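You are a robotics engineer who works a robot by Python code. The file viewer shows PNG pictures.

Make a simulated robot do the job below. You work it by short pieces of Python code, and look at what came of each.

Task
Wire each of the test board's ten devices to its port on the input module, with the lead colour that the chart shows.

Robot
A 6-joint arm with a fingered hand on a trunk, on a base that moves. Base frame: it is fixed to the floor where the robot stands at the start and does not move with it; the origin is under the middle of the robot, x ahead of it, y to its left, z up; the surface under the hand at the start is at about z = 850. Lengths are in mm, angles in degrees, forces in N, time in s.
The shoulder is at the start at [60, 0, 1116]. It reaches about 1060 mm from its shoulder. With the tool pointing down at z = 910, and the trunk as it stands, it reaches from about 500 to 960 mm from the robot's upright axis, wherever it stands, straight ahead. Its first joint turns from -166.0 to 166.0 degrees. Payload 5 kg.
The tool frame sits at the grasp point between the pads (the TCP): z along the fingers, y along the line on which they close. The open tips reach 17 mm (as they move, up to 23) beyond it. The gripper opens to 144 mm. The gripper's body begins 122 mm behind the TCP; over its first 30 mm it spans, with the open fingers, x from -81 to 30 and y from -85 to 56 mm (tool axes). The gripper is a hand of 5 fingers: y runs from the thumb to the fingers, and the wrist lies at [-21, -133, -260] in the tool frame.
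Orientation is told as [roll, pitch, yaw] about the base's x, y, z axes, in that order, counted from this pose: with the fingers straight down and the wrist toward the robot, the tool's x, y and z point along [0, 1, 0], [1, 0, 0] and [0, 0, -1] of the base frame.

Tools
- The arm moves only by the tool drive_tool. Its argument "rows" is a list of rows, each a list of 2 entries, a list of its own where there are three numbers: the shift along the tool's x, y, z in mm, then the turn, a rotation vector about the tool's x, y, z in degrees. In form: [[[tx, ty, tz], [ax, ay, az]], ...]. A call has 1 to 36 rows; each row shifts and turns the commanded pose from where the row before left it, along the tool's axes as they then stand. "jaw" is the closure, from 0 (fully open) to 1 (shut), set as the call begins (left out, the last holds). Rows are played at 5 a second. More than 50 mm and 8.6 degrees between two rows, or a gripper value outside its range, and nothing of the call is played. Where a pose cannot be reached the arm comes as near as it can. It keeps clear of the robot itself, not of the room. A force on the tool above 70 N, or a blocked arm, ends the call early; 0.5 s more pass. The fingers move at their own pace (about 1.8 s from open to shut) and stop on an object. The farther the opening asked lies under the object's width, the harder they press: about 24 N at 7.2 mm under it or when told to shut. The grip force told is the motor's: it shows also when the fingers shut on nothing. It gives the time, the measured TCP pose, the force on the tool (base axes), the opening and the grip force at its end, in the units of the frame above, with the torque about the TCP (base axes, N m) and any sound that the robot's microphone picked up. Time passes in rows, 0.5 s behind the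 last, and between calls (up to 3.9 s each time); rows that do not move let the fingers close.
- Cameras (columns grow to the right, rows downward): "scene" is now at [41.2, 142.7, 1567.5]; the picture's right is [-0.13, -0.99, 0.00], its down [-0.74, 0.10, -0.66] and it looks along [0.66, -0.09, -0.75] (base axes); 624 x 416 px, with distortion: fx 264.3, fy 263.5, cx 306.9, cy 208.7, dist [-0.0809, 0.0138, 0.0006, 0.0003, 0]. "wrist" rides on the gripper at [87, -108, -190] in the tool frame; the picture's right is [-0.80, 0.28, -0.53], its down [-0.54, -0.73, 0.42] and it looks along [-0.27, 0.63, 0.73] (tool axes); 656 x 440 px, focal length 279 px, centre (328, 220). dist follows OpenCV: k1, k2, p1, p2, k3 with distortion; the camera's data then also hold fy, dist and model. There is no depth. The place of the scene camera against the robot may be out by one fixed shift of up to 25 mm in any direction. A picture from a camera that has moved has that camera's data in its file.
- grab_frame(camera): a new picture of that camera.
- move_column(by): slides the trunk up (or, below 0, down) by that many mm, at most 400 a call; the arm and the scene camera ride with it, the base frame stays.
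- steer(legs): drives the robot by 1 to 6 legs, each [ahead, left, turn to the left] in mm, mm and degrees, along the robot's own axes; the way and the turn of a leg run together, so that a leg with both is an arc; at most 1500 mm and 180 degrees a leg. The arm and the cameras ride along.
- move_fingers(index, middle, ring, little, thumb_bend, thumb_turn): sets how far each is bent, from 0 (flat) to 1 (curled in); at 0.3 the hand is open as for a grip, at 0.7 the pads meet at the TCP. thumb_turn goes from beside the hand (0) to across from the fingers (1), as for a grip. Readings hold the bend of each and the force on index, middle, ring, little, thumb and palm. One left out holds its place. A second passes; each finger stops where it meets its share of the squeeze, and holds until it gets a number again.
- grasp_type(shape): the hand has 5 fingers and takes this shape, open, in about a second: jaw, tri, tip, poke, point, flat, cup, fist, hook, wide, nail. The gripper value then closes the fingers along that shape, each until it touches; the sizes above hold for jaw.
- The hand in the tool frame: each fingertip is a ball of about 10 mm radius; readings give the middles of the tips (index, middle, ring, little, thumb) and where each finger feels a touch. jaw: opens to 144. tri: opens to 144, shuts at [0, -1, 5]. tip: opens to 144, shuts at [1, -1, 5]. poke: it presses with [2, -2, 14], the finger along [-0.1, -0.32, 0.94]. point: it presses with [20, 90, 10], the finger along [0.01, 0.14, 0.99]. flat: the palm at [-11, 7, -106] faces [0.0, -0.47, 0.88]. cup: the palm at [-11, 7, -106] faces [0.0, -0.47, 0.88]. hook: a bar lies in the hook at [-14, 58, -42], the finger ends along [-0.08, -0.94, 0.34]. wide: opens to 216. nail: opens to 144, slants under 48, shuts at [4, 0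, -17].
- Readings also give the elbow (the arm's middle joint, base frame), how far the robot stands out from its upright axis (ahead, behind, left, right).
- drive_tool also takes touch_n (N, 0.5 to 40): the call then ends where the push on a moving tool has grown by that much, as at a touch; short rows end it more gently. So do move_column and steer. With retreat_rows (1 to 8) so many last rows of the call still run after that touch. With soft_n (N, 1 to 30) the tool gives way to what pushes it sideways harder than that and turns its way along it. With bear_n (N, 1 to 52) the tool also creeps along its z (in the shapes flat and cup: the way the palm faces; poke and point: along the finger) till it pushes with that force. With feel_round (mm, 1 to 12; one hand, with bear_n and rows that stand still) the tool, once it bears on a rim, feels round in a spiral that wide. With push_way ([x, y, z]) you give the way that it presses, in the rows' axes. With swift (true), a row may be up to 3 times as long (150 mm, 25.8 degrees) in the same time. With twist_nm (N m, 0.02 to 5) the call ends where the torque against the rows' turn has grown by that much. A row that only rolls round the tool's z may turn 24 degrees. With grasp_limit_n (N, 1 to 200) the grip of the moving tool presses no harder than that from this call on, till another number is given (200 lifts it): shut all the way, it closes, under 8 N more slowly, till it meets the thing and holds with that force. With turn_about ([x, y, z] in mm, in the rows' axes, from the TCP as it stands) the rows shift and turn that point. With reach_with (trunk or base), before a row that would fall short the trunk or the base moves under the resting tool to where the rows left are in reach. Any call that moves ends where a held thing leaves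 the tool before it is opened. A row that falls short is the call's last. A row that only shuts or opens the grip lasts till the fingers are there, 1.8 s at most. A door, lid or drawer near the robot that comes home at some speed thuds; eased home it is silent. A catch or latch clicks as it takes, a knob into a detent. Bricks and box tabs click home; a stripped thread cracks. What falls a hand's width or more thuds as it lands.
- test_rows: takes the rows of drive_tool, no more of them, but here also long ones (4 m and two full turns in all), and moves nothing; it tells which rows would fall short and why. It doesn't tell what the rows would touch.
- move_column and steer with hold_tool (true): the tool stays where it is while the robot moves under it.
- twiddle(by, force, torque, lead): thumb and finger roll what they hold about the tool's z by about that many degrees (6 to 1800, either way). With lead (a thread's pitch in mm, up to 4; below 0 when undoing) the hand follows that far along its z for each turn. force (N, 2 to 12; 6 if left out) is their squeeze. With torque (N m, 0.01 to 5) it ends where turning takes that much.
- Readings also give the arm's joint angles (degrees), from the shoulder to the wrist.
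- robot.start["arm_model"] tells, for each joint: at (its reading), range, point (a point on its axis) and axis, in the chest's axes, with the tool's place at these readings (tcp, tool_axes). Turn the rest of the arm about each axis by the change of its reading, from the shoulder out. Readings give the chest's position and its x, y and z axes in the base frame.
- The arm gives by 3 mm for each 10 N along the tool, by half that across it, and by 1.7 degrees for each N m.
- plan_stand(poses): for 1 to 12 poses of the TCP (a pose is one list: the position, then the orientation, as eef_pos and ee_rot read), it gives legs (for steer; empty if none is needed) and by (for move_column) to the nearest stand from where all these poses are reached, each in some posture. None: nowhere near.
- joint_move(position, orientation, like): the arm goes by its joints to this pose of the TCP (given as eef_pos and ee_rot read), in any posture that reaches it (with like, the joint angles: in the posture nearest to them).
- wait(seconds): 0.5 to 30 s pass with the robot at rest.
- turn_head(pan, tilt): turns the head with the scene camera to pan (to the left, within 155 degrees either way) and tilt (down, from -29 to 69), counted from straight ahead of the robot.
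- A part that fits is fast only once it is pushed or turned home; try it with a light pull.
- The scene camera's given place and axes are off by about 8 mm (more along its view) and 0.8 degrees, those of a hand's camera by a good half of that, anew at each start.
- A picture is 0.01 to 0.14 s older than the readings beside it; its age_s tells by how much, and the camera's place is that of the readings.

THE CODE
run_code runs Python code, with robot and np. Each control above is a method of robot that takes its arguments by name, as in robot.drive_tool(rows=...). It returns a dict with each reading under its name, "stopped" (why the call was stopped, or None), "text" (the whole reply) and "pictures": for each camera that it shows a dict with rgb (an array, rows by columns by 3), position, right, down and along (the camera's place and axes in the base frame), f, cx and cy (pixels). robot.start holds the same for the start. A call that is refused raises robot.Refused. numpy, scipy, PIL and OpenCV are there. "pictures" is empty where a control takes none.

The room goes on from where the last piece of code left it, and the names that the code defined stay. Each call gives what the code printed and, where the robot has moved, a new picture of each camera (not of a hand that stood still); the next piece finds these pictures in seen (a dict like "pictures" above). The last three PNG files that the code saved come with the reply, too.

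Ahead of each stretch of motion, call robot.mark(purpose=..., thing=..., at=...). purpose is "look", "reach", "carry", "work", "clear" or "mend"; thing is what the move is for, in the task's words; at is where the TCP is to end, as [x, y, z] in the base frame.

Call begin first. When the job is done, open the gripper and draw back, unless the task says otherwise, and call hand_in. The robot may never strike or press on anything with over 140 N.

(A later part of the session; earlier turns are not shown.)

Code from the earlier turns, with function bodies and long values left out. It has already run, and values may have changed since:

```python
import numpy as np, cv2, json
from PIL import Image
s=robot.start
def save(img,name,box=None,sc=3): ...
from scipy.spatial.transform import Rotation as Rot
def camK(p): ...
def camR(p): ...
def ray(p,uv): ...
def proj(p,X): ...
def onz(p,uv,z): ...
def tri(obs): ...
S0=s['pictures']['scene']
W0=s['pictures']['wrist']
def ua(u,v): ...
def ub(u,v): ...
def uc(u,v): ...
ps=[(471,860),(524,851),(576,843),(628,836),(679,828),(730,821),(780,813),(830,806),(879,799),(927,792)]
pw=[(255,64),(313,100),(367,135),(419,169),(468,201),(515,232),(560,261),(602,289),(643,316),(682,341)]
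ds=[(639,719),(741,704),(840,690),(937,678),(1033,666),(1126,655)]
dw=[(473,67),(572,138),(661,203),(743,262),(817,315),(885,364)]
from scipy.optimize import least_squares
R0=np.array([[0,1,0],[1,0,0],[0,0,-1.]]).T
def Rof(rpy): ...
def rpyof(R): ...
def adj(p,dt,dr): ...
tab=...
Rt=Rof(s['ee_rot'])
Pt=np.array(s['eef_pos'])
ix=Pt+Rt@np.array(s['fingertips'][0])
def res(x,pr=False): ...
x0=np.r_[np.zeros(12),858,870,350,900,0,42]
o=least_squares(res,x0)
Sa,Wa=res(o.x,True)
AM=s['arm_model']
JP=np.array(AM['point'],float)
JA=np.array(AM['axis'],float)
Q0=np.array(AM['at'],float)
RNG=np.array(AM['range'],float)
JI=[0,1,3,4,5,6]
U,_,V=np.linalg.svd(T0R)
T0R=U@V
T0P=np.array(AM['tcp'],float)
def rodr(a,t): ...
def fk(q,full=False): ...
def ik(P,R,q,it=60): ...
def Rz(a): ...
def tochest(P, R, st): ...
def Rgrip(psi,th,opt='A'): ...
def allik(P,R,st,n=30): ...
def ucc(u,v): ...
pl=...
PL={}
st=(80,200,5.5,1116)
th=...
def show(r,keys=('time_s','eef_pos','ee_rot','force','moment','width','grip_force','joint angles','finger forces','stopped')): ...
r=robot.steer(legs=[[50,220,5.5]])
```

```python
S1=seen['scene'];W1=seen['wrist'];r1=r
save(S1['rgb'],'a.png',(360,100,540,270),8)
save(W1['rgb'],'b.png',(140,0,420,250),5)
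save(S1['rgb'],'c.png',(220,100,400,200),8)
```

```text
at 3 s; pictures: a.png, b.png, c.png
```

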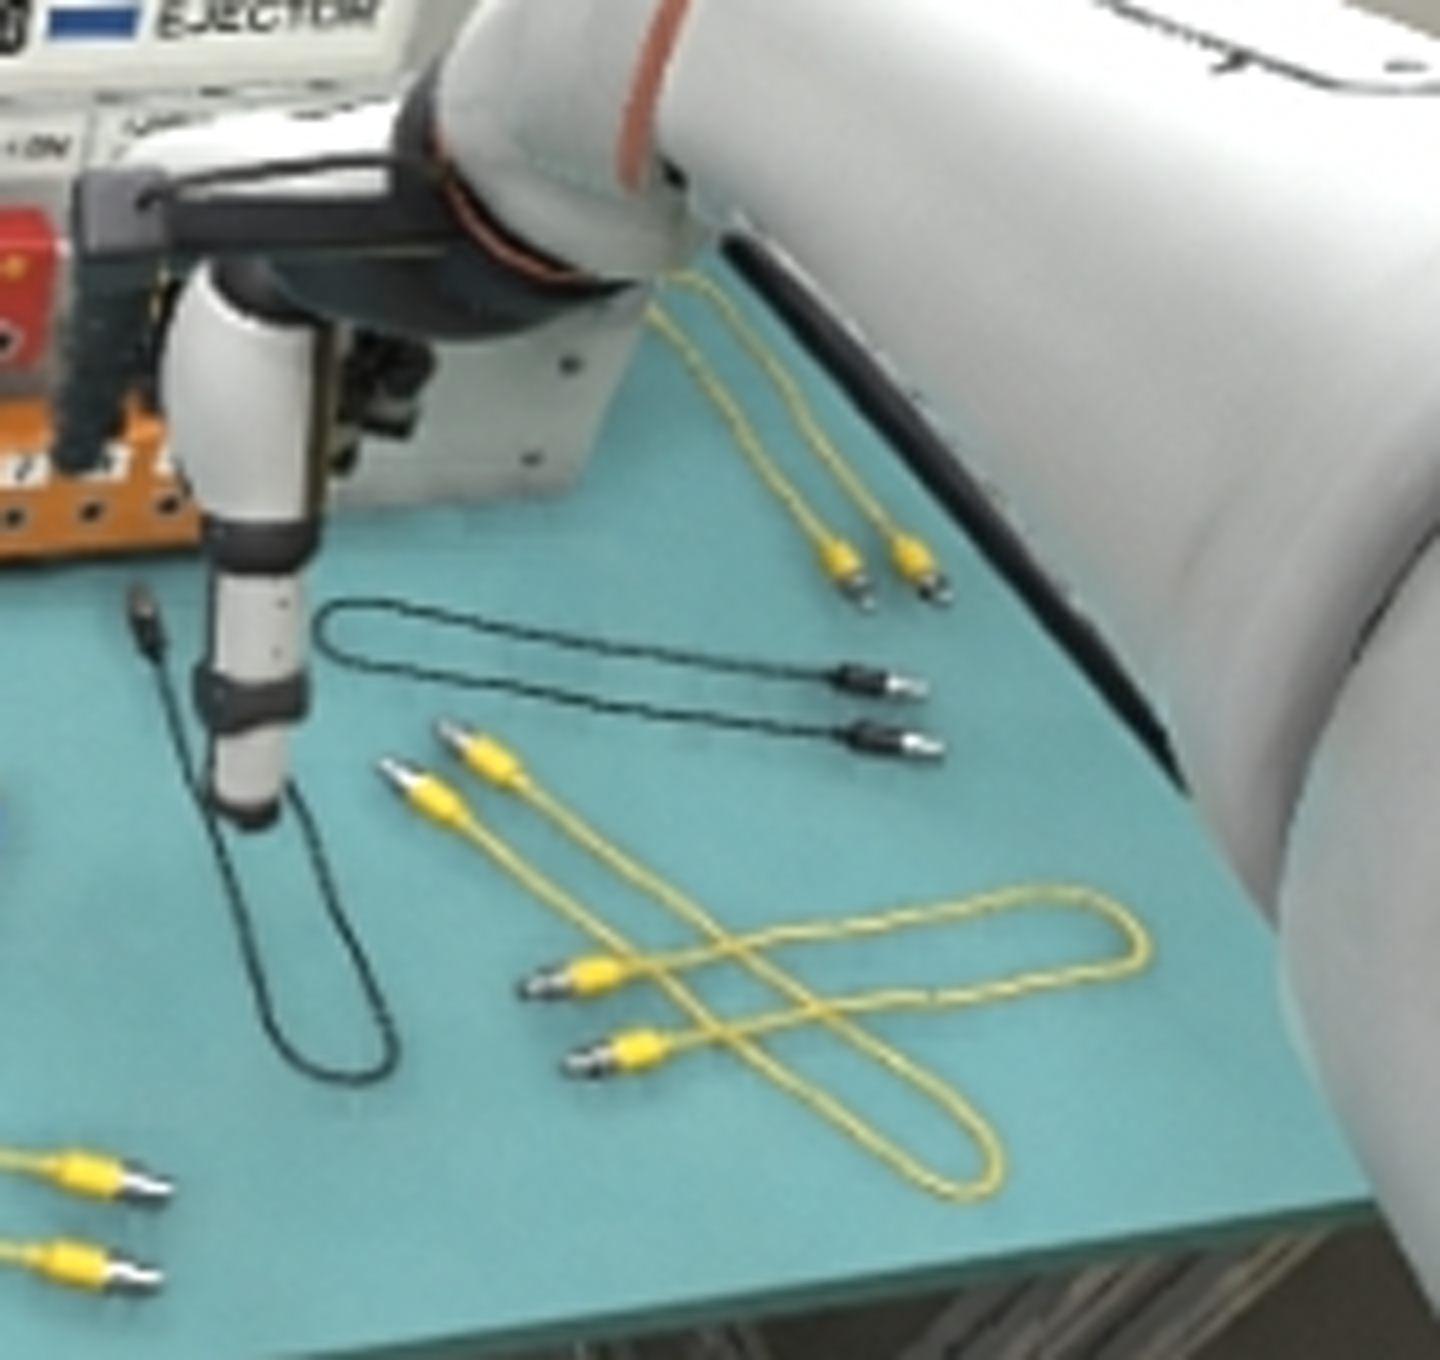

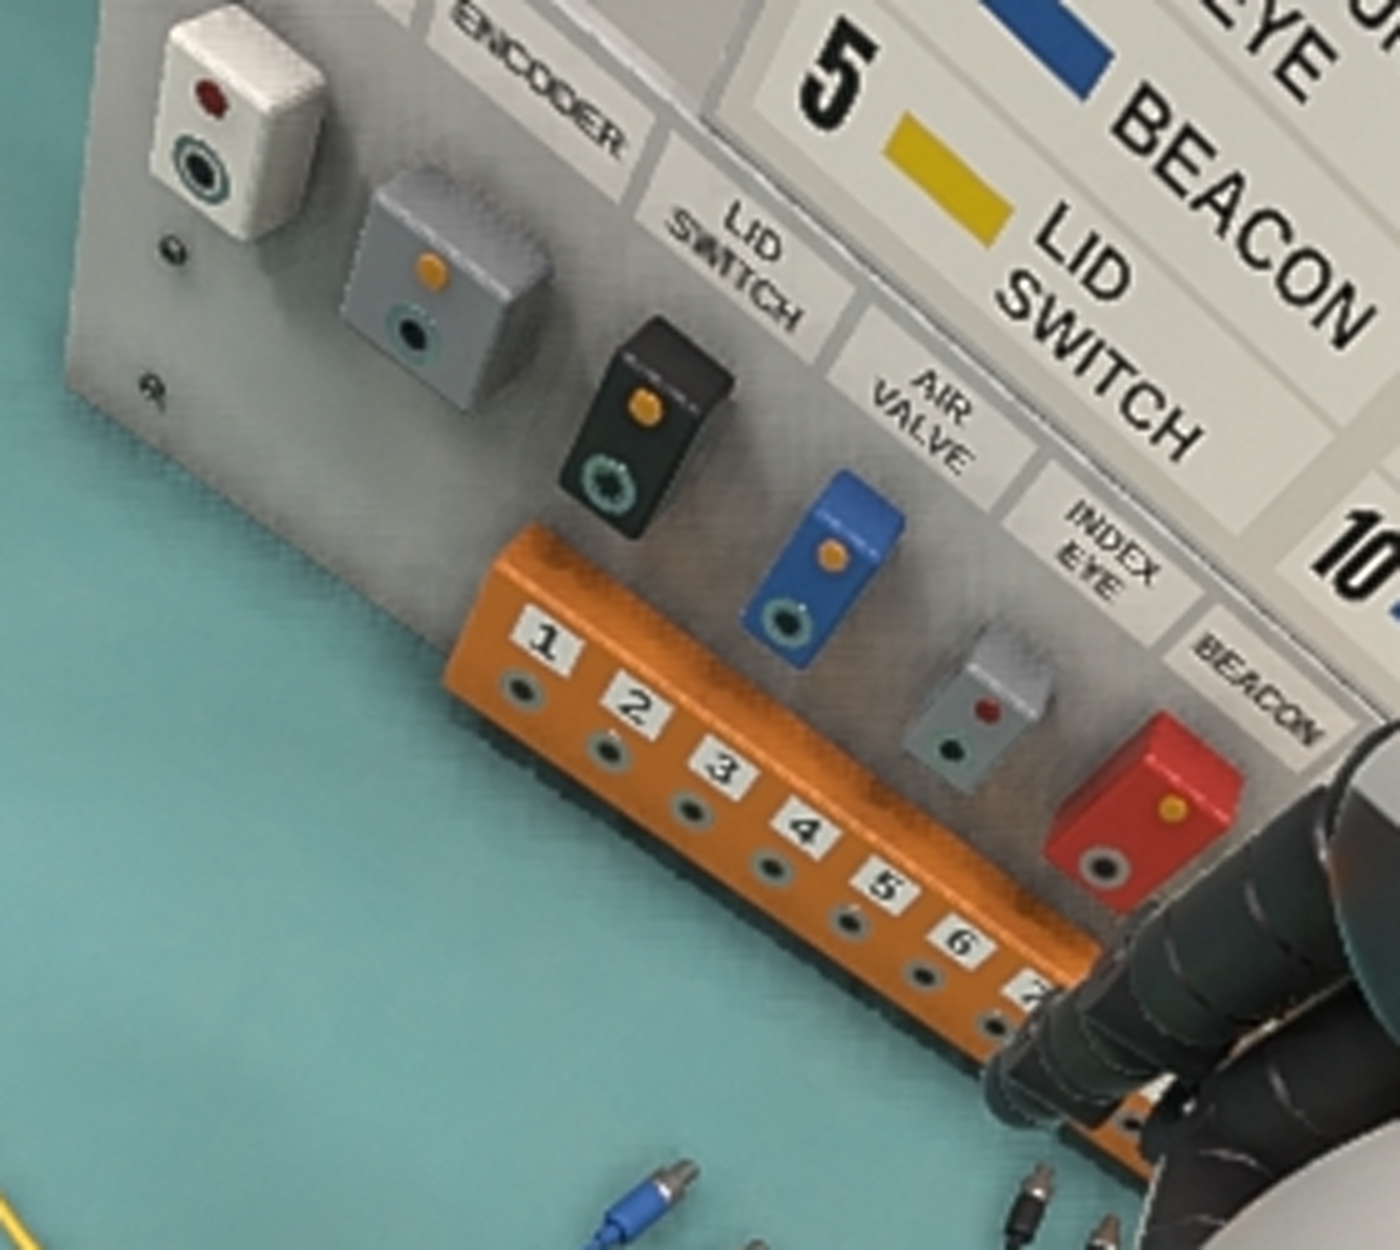

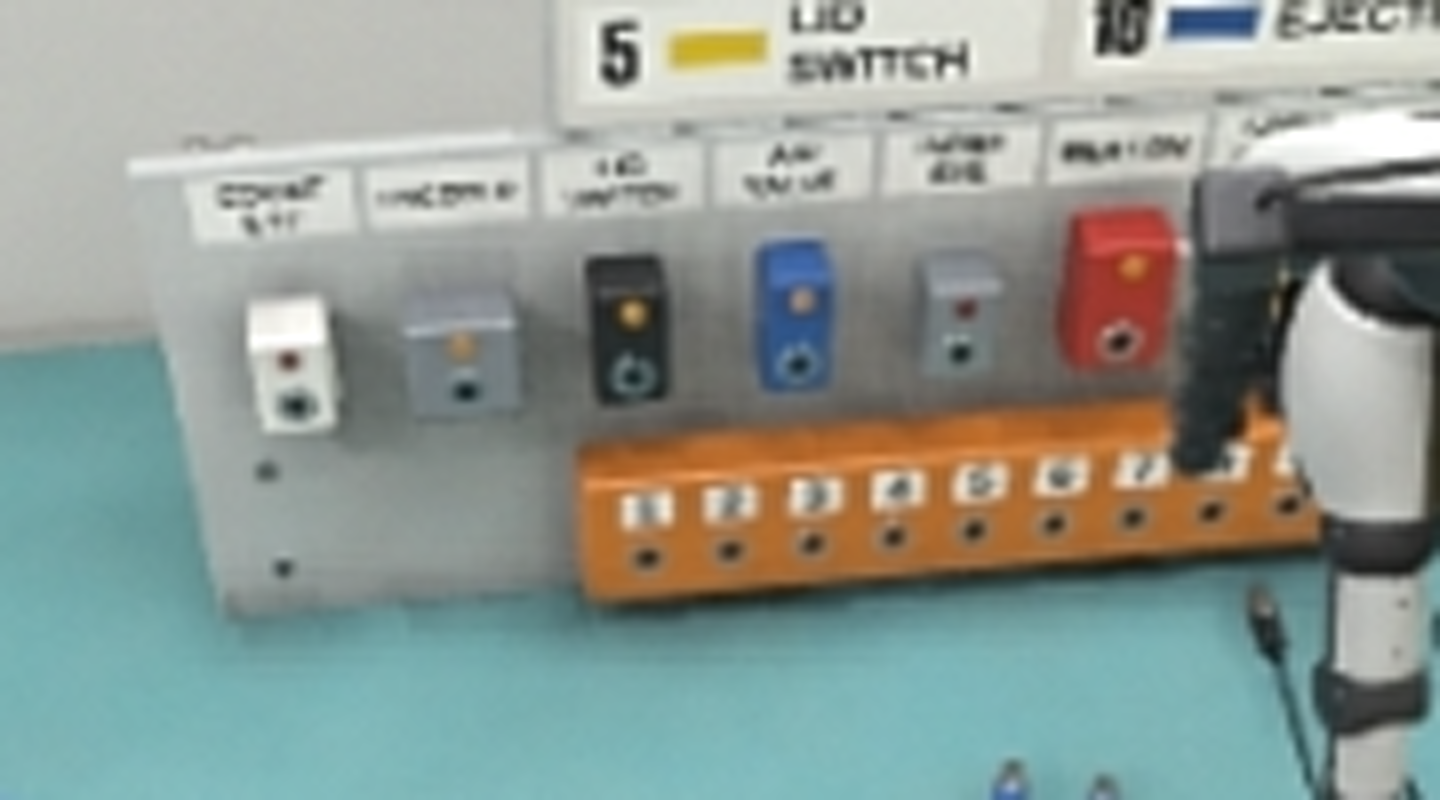

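```python
from scipy.ndimage import gaussian_filter
from scipy.optimize import minimize
def fit_socket(p,uv,X,nrm,rh=4.6,rr=9.0,ro=12.0,srch=2.0,blur=0.6):
    # fit hole+ring template; returns pixel of the centre
    nrm=np.array(nrm,float);u=np.cross([0,0,1.],nrm);u/=np.linalg.norm(u);w=np.cross(nrm,u)
    c=proj(p,X)[0];A=np.array([proj(p,X+u*5)[0]-proj(p,X-u*5)[0],proj(p,X+w*5)[0]-proj(p,X-w*5)[0]]).T/10;Ai=np.linalg.inv(A)
    h=int(np.ceil(np.abs(A).sum(1).max()*ro))+3;u0,v0=int(round(uv[0])),int(round(uv[1]));H,Wd=p['rgb'].shape[:2]
    if u0-h<0 or v0-h<0 or u0+h>=Wd or v0+h>=H: return None
    im=p['rgb'][v0-h:v0+h+1,u0-h:u0+h+1].astype(float);n=2*h+1;ss=3
    g=(np.arange(n*ss)+.5)/ss-.5-h;GU,GV=np.meshgrid(g,g)
    def rad(d):
        a=Ai[0,0]*(GU-d[0])+Ai[0,1]*(GV-d[1]);b=Ai[1,0]*(GU-d[0])+Ai[1,1]*(GV-d[1]);return np.hypot(a,b)
    def dn(m): return gaussian_filter(m,blur*ss).reshape(n,ss,n,ss).mean((1,3))
    e=np.linalg.norm(Ai,2)/ss
    def cost(d,M):
        r_=rad(d);a=dn(np.clip((rh-r_)/e+.5,0,1));b=dn(np.clip((rr-r_)/e+.5,0,1))
        B=np.stack([a[M],b[M],np.ones(M.sum())],1);co=np.linalg.lstsq(B,im[M],rcond=None)[0]
        return ((B@co-im[M])**2).sum()/((im[M]-im[M].mean(0))**2).sum()+(1 if co[0].mean()>0 else 0)
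    d=np.array([uv[0]-u0,uv[1]-v0]);mk=lambda d:rad(d).reshape(n,ss,n,ss).mean((1,3))<ro
    gs=np.arange(-srch,srch+.1,1.);d=min([d+[a,b] for a in gs for b in gs],key=lambda q:cost(q,mk(q)))
    for k in range(2):
        M=mk(d);o=minimize(cost,d,args=(M,),method='Nelder-Mead',options=dict(xatol=.02,fatol=1e-5,initial_simplex=[d,d+[.5,0],d+[0,.5]]));d=o.x
    return d+[u0,v0],o.fun
# parameters: scene(6) wrist(6) board: x,y of port1, yaw, z, pitch ; devices: s0,pitch,z, depth x10, ds x10, dz x10
XB=np.r_[o.x[:12],825,363.4,5.4,897,40,-152,73.5,1001,np.zeros(30)]
def baxes(x=None):
    x=XB if x is None else x;a=np.radians(x[14]);return np.array([np.cos(a),np.sin(a),0]),np.array([np.sin(a),-np.cos(a),0])
def sock(name,x=None):
    x=XB if x is None else x;n,u=baxes(x);i=int(name[1:])-1;p=np.array([x[12],x[13],0])
    if name[0]=='p': return p+u*x[16]*i+[0,0,x[15]]
    return p+u*(x[17]+x[18]*i+x[30+i])+n*x[20+i]+[0,0,x[19]+x[40+i]]
def cal(p,x=None):
    x=XB if x is None else x
    return adj(p,x[0:3],x[3:6]) if 'dist' in p else adj(p,x[6:9],x[9:12])
FR=[];OBS=[]
def addframe(p,names,srch=2,init=None,thr=.35):
    k=len(FR);FR.append(p);q=cal(p)
    for nm in names:
        X=sock(nm);uv=proj(q,X)[0] if init is None or nm not in init else init[nm]
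        f=fit_socket(q,uv,X,baxes()[0],srch=srch)
        if f is None: continue
        print(nm,np.round(f[0]-proj(q,X)[0],1),round(f[1],2),end=' | ')
        if f[1]<thr: OBS.append((k,nm,f[0]))
    print()
P_=['p%d'%i for i in range(1,11)];D_=['d%d'%i for i in range(1,11)]
ini={n:ua(*a) for n,a in zip(P_+D_,ps+[(218,779),(325,764),(431,747),(537,733)]+ds)}
addframe(S0,P_+D_,1,ini)
addframe(W0,P_+D_[4:],1,{n:uc(*a) for n,a in zip(P_+D_[4:],pw+dw)})
f=lambda u,v:((u+.5)/8-.5+220,(v+.5)/8-.5+100)
addframe(S1,P_[:8]+D_[:6],1,{n:f(*a) for n,a in zip(P_[:8]+D_[:6],[(648,557),(731,550),(812,543),(894,537),(974,530),(1054,524),(1133,518),(1212,512),(296,405),(466,390),(633,376),(798,364),(960,353),(1120,342)])})
f=lambda u,v:((u+.5)/5-.5+140,(v+.5)/5-.5)
addframe(W1,P_[:6]+D_[:6],1,{n:f(*a) for n,a in zip(P_[:6]+D_[:6],[(521,690),(609,750),(692,810),(772,867),(849,922),(923,975),(201,172),(412,335),(608,484),(787,622),(952,750),(1103,867)])})
EXTRA=[]
def bundle():
    global XB,FP
    nf=len(FR)
    def res(y):
        x=y[:50];fp=y[50:].reshape(nf,6)
        r=[x[0:3]/14,x[3:6]/.5,x[6:9]/3,x[9:12]/.3,x[20:30]/10,x[30:40]/.5,x[40:50]/.5,fp[:,:3].ravel()/.5,fp[:,3:].ravel()/.08]
        for k in range(nf):
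            ob=[(n,uv) for kk,n,uv in OBS if kk==k]
            if not ob: continue
            q=adj(cal(FR[k],x),fp[k,:3],fp[k,3:])
            r.append((proj(q,[sock(n,x) for n,_ in ob])-np.array([uv for _,uv in ob])).ravel()/.25)
        for e in EXTRA: r.append(np.atleast_1d(e(x)))
        return np.concatenate(r)
    o=least_squares(res,np.r_[XB,np.zeros(6*nf)],loss='soft_l1',f_scale=2);XB=o.x[:50];FP=o.x[50:].reshape(nf,6)
    sd=np.sqrt(np.diag(np.linalg.inv(o.jac.T@o.jac)))
    print('cost',round(o.cost,1),len(o.fun));print('cams',np.round(XB[:12],2).tolist());print('board',np.round(XB[12:20],2).tolist(),'sd',np.round(sd[6:20],2).tolist());print('depth',XB[20:30],'ds',XB[30:40],'dz',XB[40:50])
bundle()
save(S1['rgb'],'a.png',None,2.5)
```

```text
p1 [0.1 0. ] 0.03 | p2 [-0. -0.] 0.04 | p3 [-0.1  0.1] 0.04 | p4 [-0.1  0.2] 0.09 | p5 [-0.2  0.2] 0.13 | p6 [-0.2  0.2] 0.11 | p7 [-0.2  0.2] 0.07 | p8 [-0.3  0.2] 0.17 | p9 [-0.4  0.1] 0.03 | p10 [-0.5  0.1] 0.11 | d1 [0.1 0. ] 0.05 | d2 [ 0.  -0.1] 0.05 | d3 [ 0.1 -0.3] 0.35 | d4 [ 0.1 -0. ] 0.16 | d5 [ 0.1 -0.1] 0.07 | d6 [ 0.1 -0.1] 0.34 | d7 [ 0.3 -0.1] 0.16 | d8 [ 0.  -0.2] 0.17 | d9 [ 0.1 -0.1] 0.45 | d10 [ 0.2 -0.1] 0.02 | 
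p1 [-0.3  0.4] 0.13 | p2 [-0.3  0.3] 0.1 | p3 [-0.4  0.2] 0.05 | p4 [-0.4  0.1] 0.07 | p5 [-0.5  0. ] 0.05 | p6 [-0.6 -0.1] 0.04 | p7 [-0.7 -0.2] 0.03 | p8 [-0.7 -0.2] 0.04 | p9 [-0.8 -0.3] 0.03 | p10 [-0.9 -0.5] 0.06 | d5 [0.4 0.4] 0.05 | d6 [0.4 0.3] 0.08 | d7 [0.4 0.3] 0.14 | d8 [0.4 0.1] 0.21 | d9 [0.3 0.1] 0.1 | d10 [0.2 0.1] 0.04 | 
p1 [-0.2 -0. ] 0.04 | p2 [-0.2 -0.1] 0.03 | p3 [-0.2 -0. ] 0.09 | p4 [-0.3 -0. ] 0.08 | p5 [-0.5 -0. ] 0.04 | p6 [-0.5  0. ] 0.04 | p7 [-0.6  0. ] 0.01 | p8 [-0.6  0.1] 0.06 | d1 [-0.2 -0.1] 0.03 | d2 [-0.1 -0.1] 0.09 | d3 [-0.2 -0.4] 0.28 | d4 [-0.1 -0.3] 0.2 | d5 [-0.1 -0.1] 0.14 | d6 [-0.1 -0.1] 0.25 | 
p1 [ 0.7 -0.9] 0.04 | p2 [ 0.6 -1.1] 0.11 | p3 [ 0.3 -1.2] 0.04 | p4 [ 0.2 -1.3] 0.03 | p5 [ 0.  -1.5] 0.1 | p6 [-0.2 -1.6] 0.04 | d1 [ 1.3 -0.6] 0.22 | d2 [ 1.1 -0.7] 0.06 | d3 [ 1.1 -1.1] 0.24 | d4 [ 0.9 -1.1] 0.14 | d5 [ 0.7 -1.1] 0.05 | d6 [ 0.5 -1.3] 0.07 | 
cost 5.7 188
cams [-9.63, 15.64, -0.8, -0.43, 0.26, 0.13, -0.0, -0.86, -0.07, -0.16, 0.43, 0.18]
board [830.49, 361.5, 5.11, 894.44, 39.99, -152.66, 73.98, 999.22] sd [2.94, 2.99, 2.95, 0.26, 0.22, 0.18, 4.88, 3.9, 0.24, 4.19, 0.19, 0.88, 0.35, 3.95]
depth [0.3 0.  1.1 0.5 0.2 0.5 0.3 1.  0.5 0.4] ds [ 0.   0.  -0.  -0.  -0.1 -0.1  0.1  0.   0.   0. ] dz [-0.1 -0.   0.   0.   0.  -0.   0.  -0.   0.  -0. ]
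at 3 s; pictures: a.png
```

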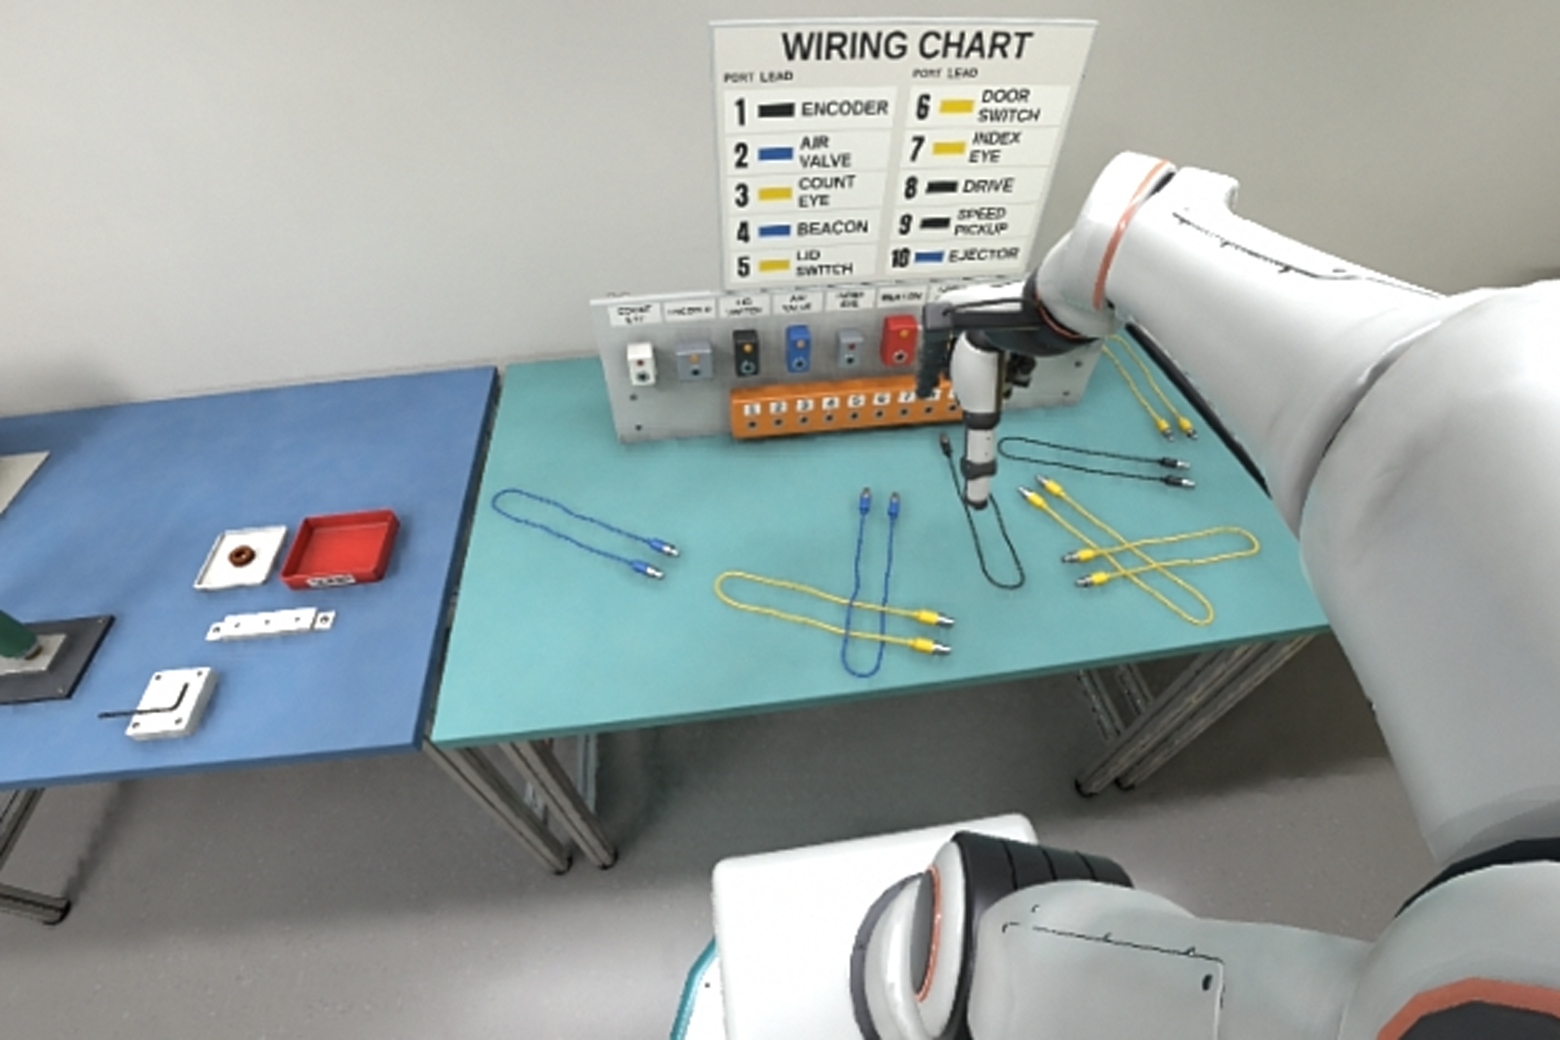

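```python
def crop(img,box,sc,itp=cv2.INTER_CUBIC): return cv2.resize(img[box[1]:box[3],box[0]:box[2]],None,fx=sc,fy=sc,interpolation=itp)
g=[robot.grab_frame(camera='scene') for i in range(6)]
print(g[0].keys())
avg=np.mean([x['pictures']['scene']['rgb'].astype(float) for x in g],0).astype(np.uint8)
Image.fromarray(np.hstack([crop(S0['rgb'],(140,110,180,140),18),crop(avg,(230,103,270,133),18)])).save('a.png')
save(avg,'b.png',(190,100,300,190),10)
save(S0['rgb'],'c.png',(400,40,624,250),6)
```

```text
dict_keys(['stopped', 'text', 'taken', 'pictures'])
at 3 s; pictures: a.png, b.png, c.png
```

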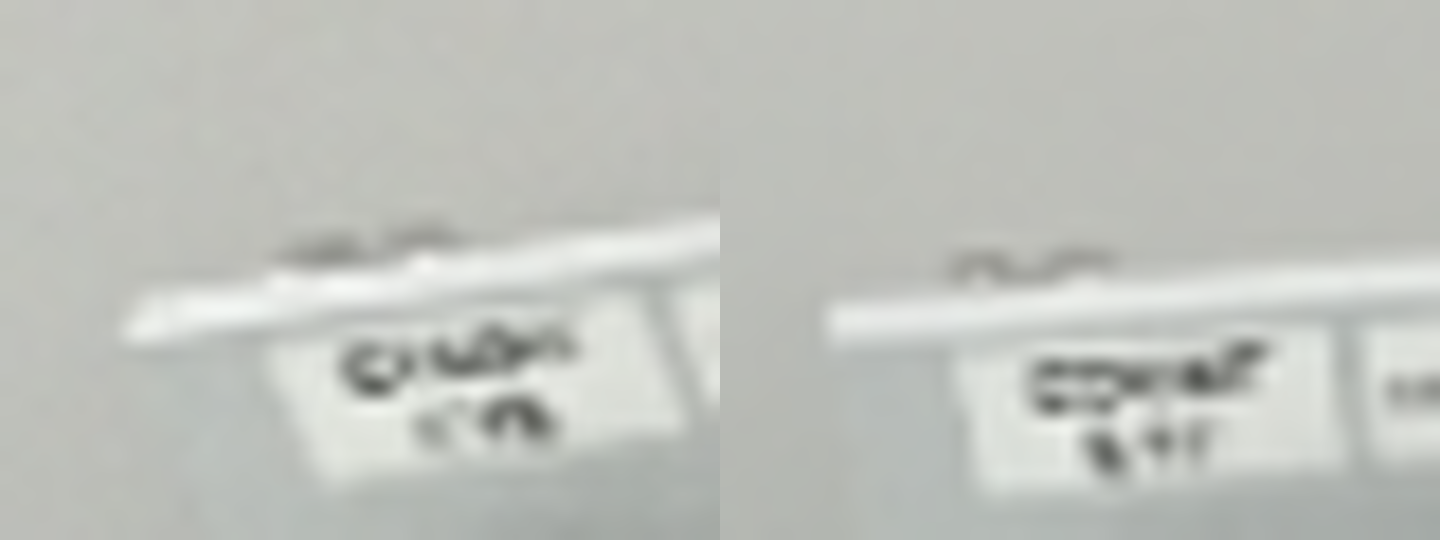

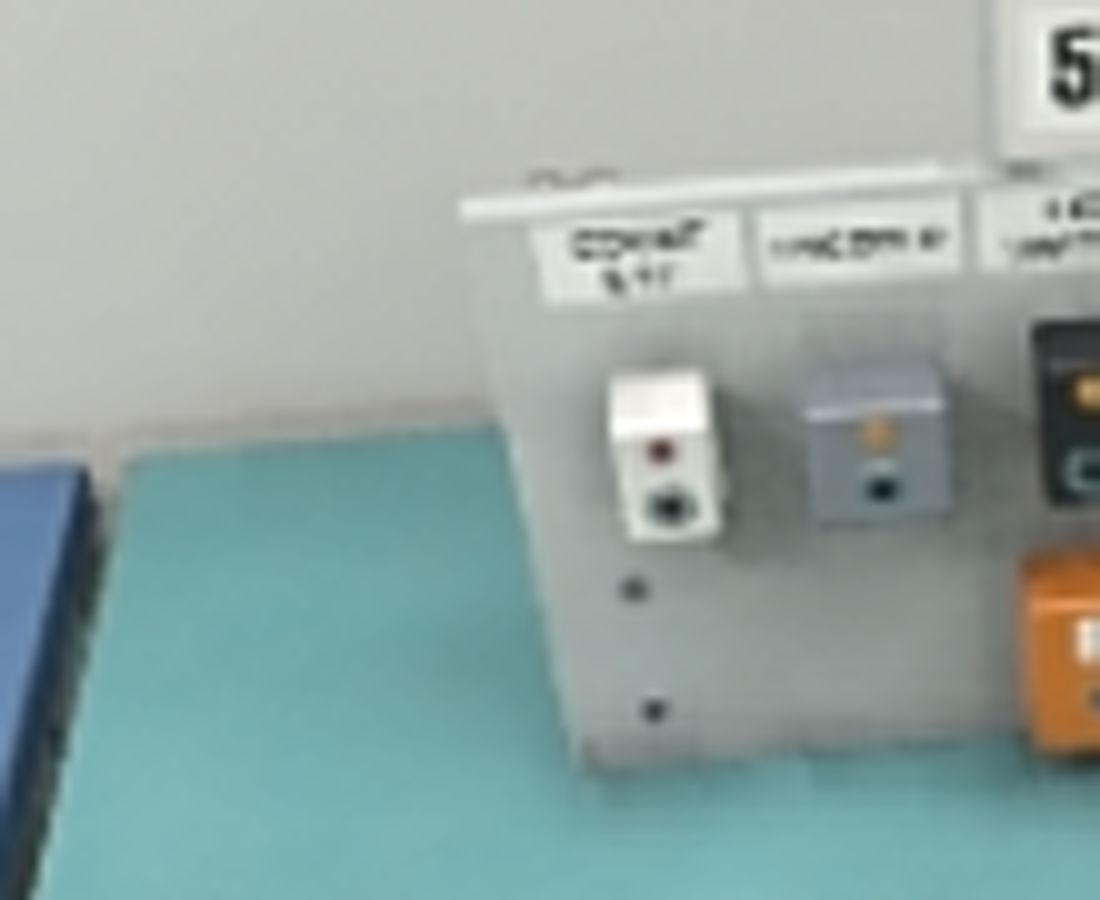

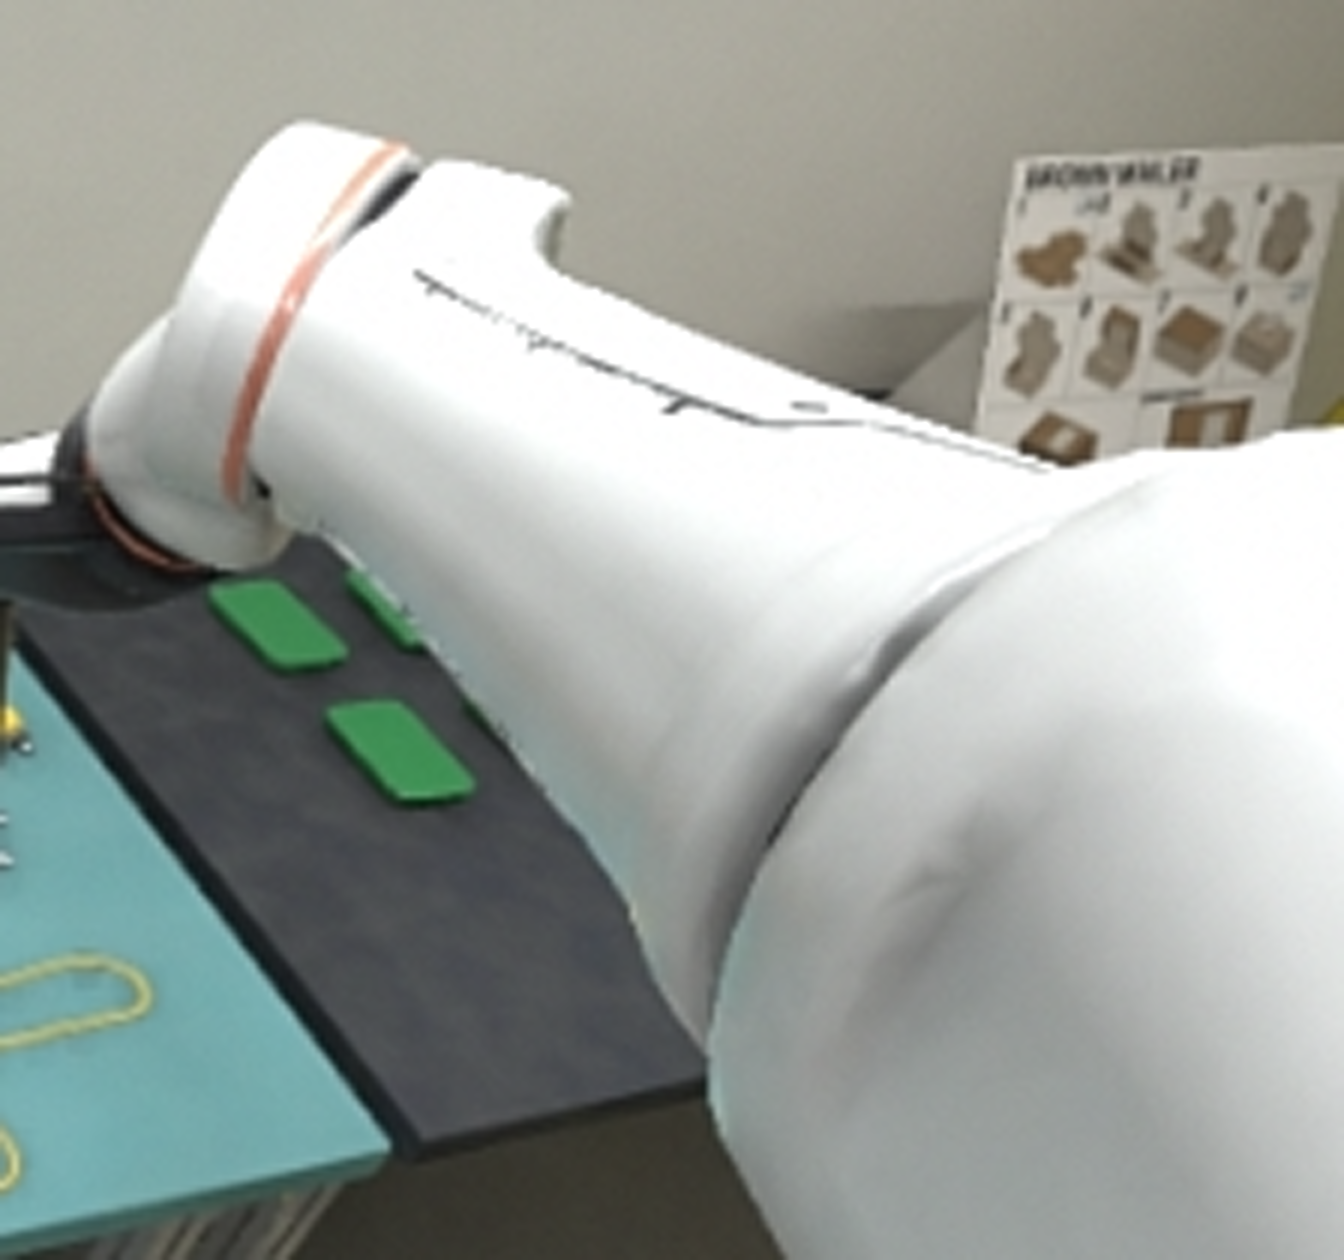

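```python
S0c=cal(S0);S1c=cal(S1);W0c=cal(W0);W1c=cal(W1)
n_,u_=baxes()
def b2(X): d=np.array(X)-sock('p1');return np.array([d@n_,d@u_,X[2]])
print('speck',onz(S0c,ucc(381,246),856),b2(onz(S0c,ucc(381,246),856)))
fa=lambda u,v:((u+.5)/8-.5+360,(v+.5)/8-.5+100)
f25=lambda u,v:((u+.5)/2.5-.5,(v+.5)/2.5-.5)
for nm,uv in [('tabBL',f25(507,365)),('tabFL',f25(433,738)),('tabBR',fa(735,215)),('boardL',f25(620,444)),('boardR',fa(578,495)),('Y4a',fa(840,558)),('Y4b',fa(910,552)),('Y4loop',fa(680,272))]: 
    X=onz(S1c,uv,850 if nm[0]!='Y' else 856);print(nm,X,b2(X))
for nm,a,b in [('chartTL',ua(192,68),f25(710,22)),('chartTR',ua(995,16),f25(1097,21)),('boardTL',ua(86,638),f25(590,301))]:
    X,e=tri([(S0c,a),(S1c,b)]);print(nm,X,b2(X),e)
Image.fromarray(crop(S0['rgb'],(355,110,385,150),26)).save('a.png')
save(W0['rgb'],'b.png',(340,120,440,270),8)
save(W1['rgb'],'c.png',(400,280,520,400),8)
```

```text
speck [1091.5 -288.8  856. ] [202. 671. 856.]
tabBL [1070.2  804.   850. ] [ 278.2 -419.4  850. ]
tabFL [360.9 735.9 850. ] [-434.4 -414.8  850. ]
tabBR [1194.4 -417.1  850. ] [293.1 807.9 850. ]
boardL [843.4 571.8 850. ] [  31.6 -208.3  850. ]
boardR [ 916.1 -206.3  850. ] [ 34.7 573.2 850. ]
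Y4a [ 854.7 -326.4  856. ] [-37.2 687.3 856. ]
Y4b [ 858.8 -368.2  856. ] [-36.9 729.3 856. ]
Y4loop [1120.5 -346.7  856. ] [225.8 731.2 856. ]
chartTL [ 863.3  395.8 1409.1] [  35.7  -31.3 1409.1] [np.float64(0.2760364425482382), np.float64(0.2760364425482228)]
chartTR [ 904.6  -28.9 1407.6] [  39.   395.4 1407.6] [np.float64(0.1805018426269134), np.float64(0.18050184262709149)]
boardTL [ 849.8  572.2 1100.1] [  38.  -208.1 1100.1] [np.float64(0.04301643300980419), np.float64(0.04301643301009101)]
at 3 s; pictures: a.png, b.png, c.png
```

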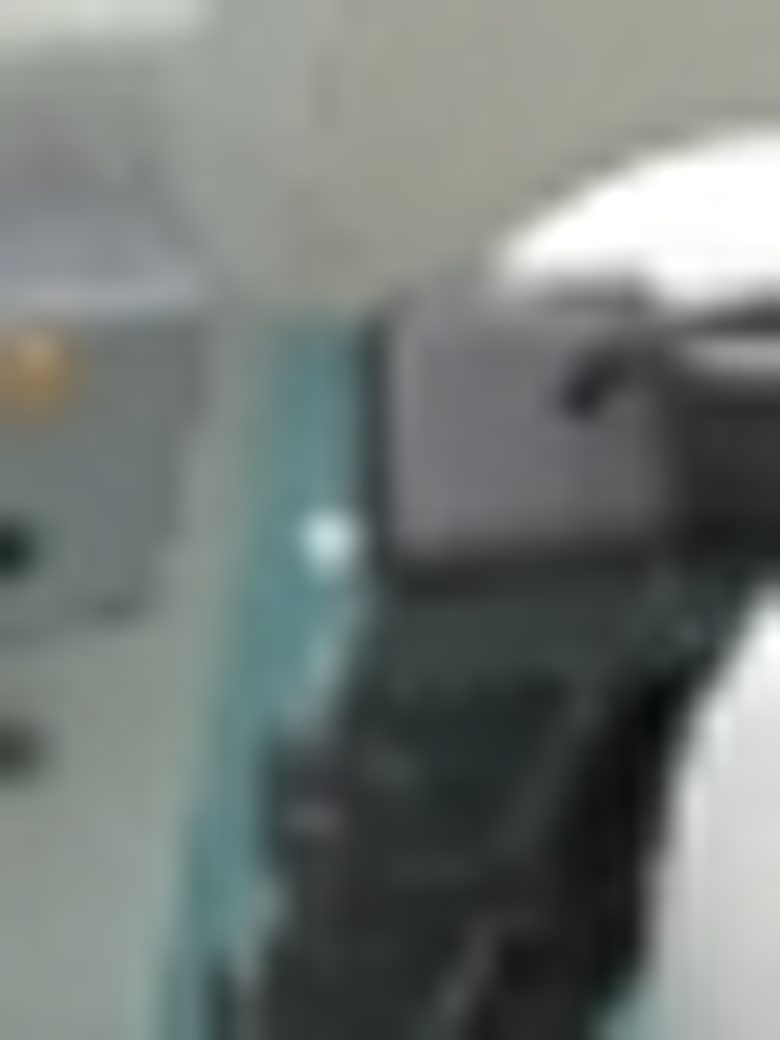

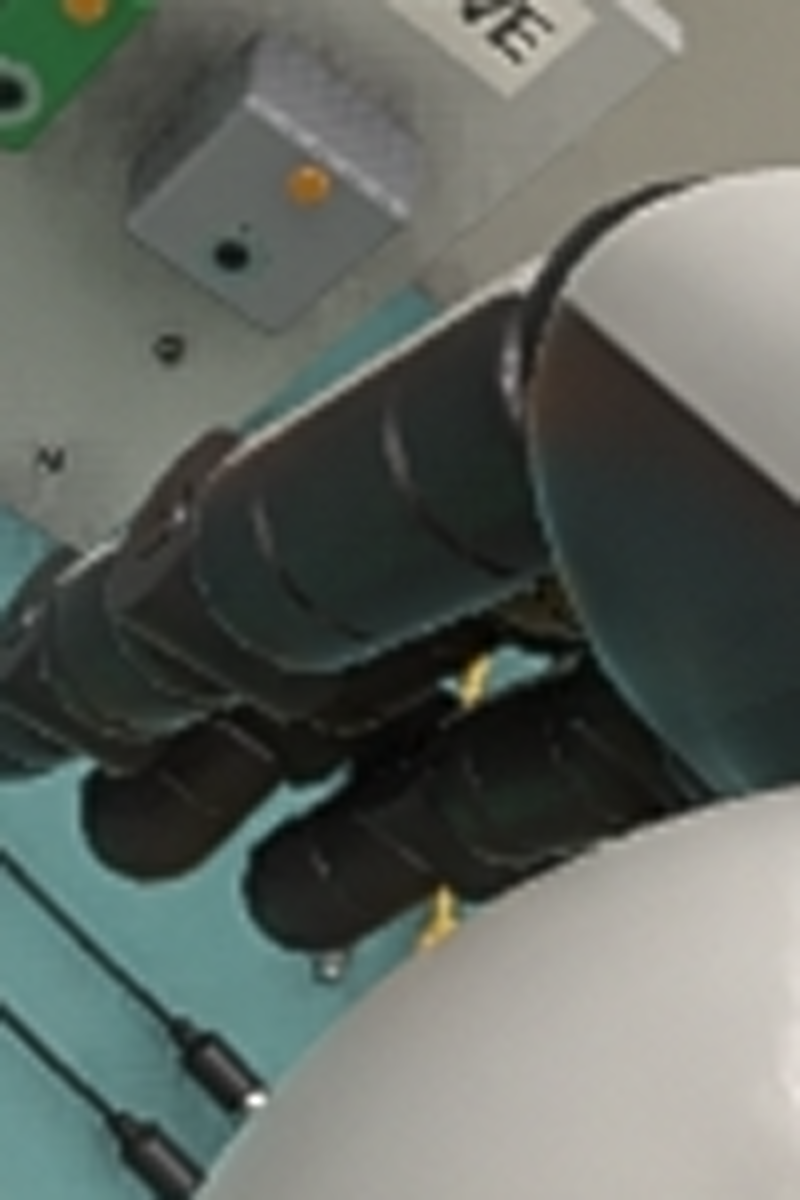

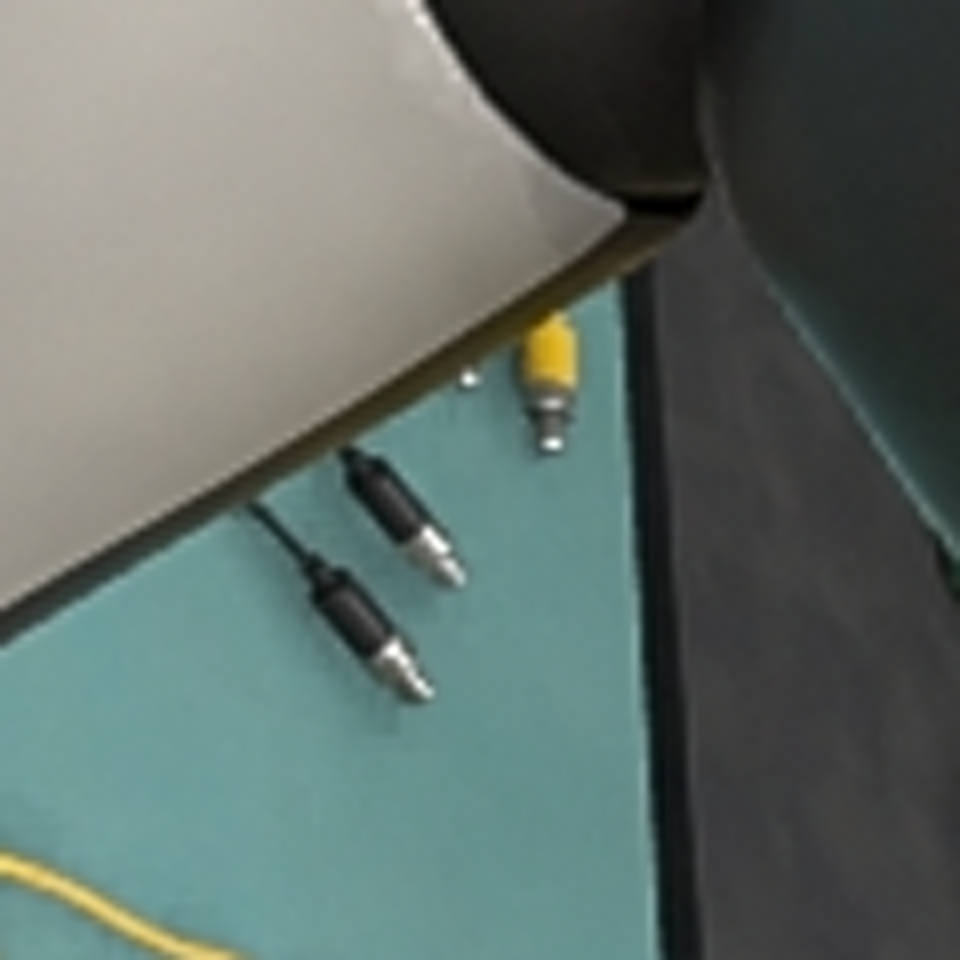

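```python
robot.mark(purpose='look',thing='the missing blue and black leads',at=r['eef_pos'])
r=robot.turn_head(pan=95,tilt=35);show(r,('time_s','head pan, tilt'))
HL=(r['pictures'] or robot.grab_frame(camera='scene')['pictures'])['scene'];save(HL['rgb'],'a.png',None,2)
```

```text
{'time_s': 5.1, 'head pan, tilt': [94.9, 35.1]}
at 5 s; pictures: scene, wrist, a.png
```

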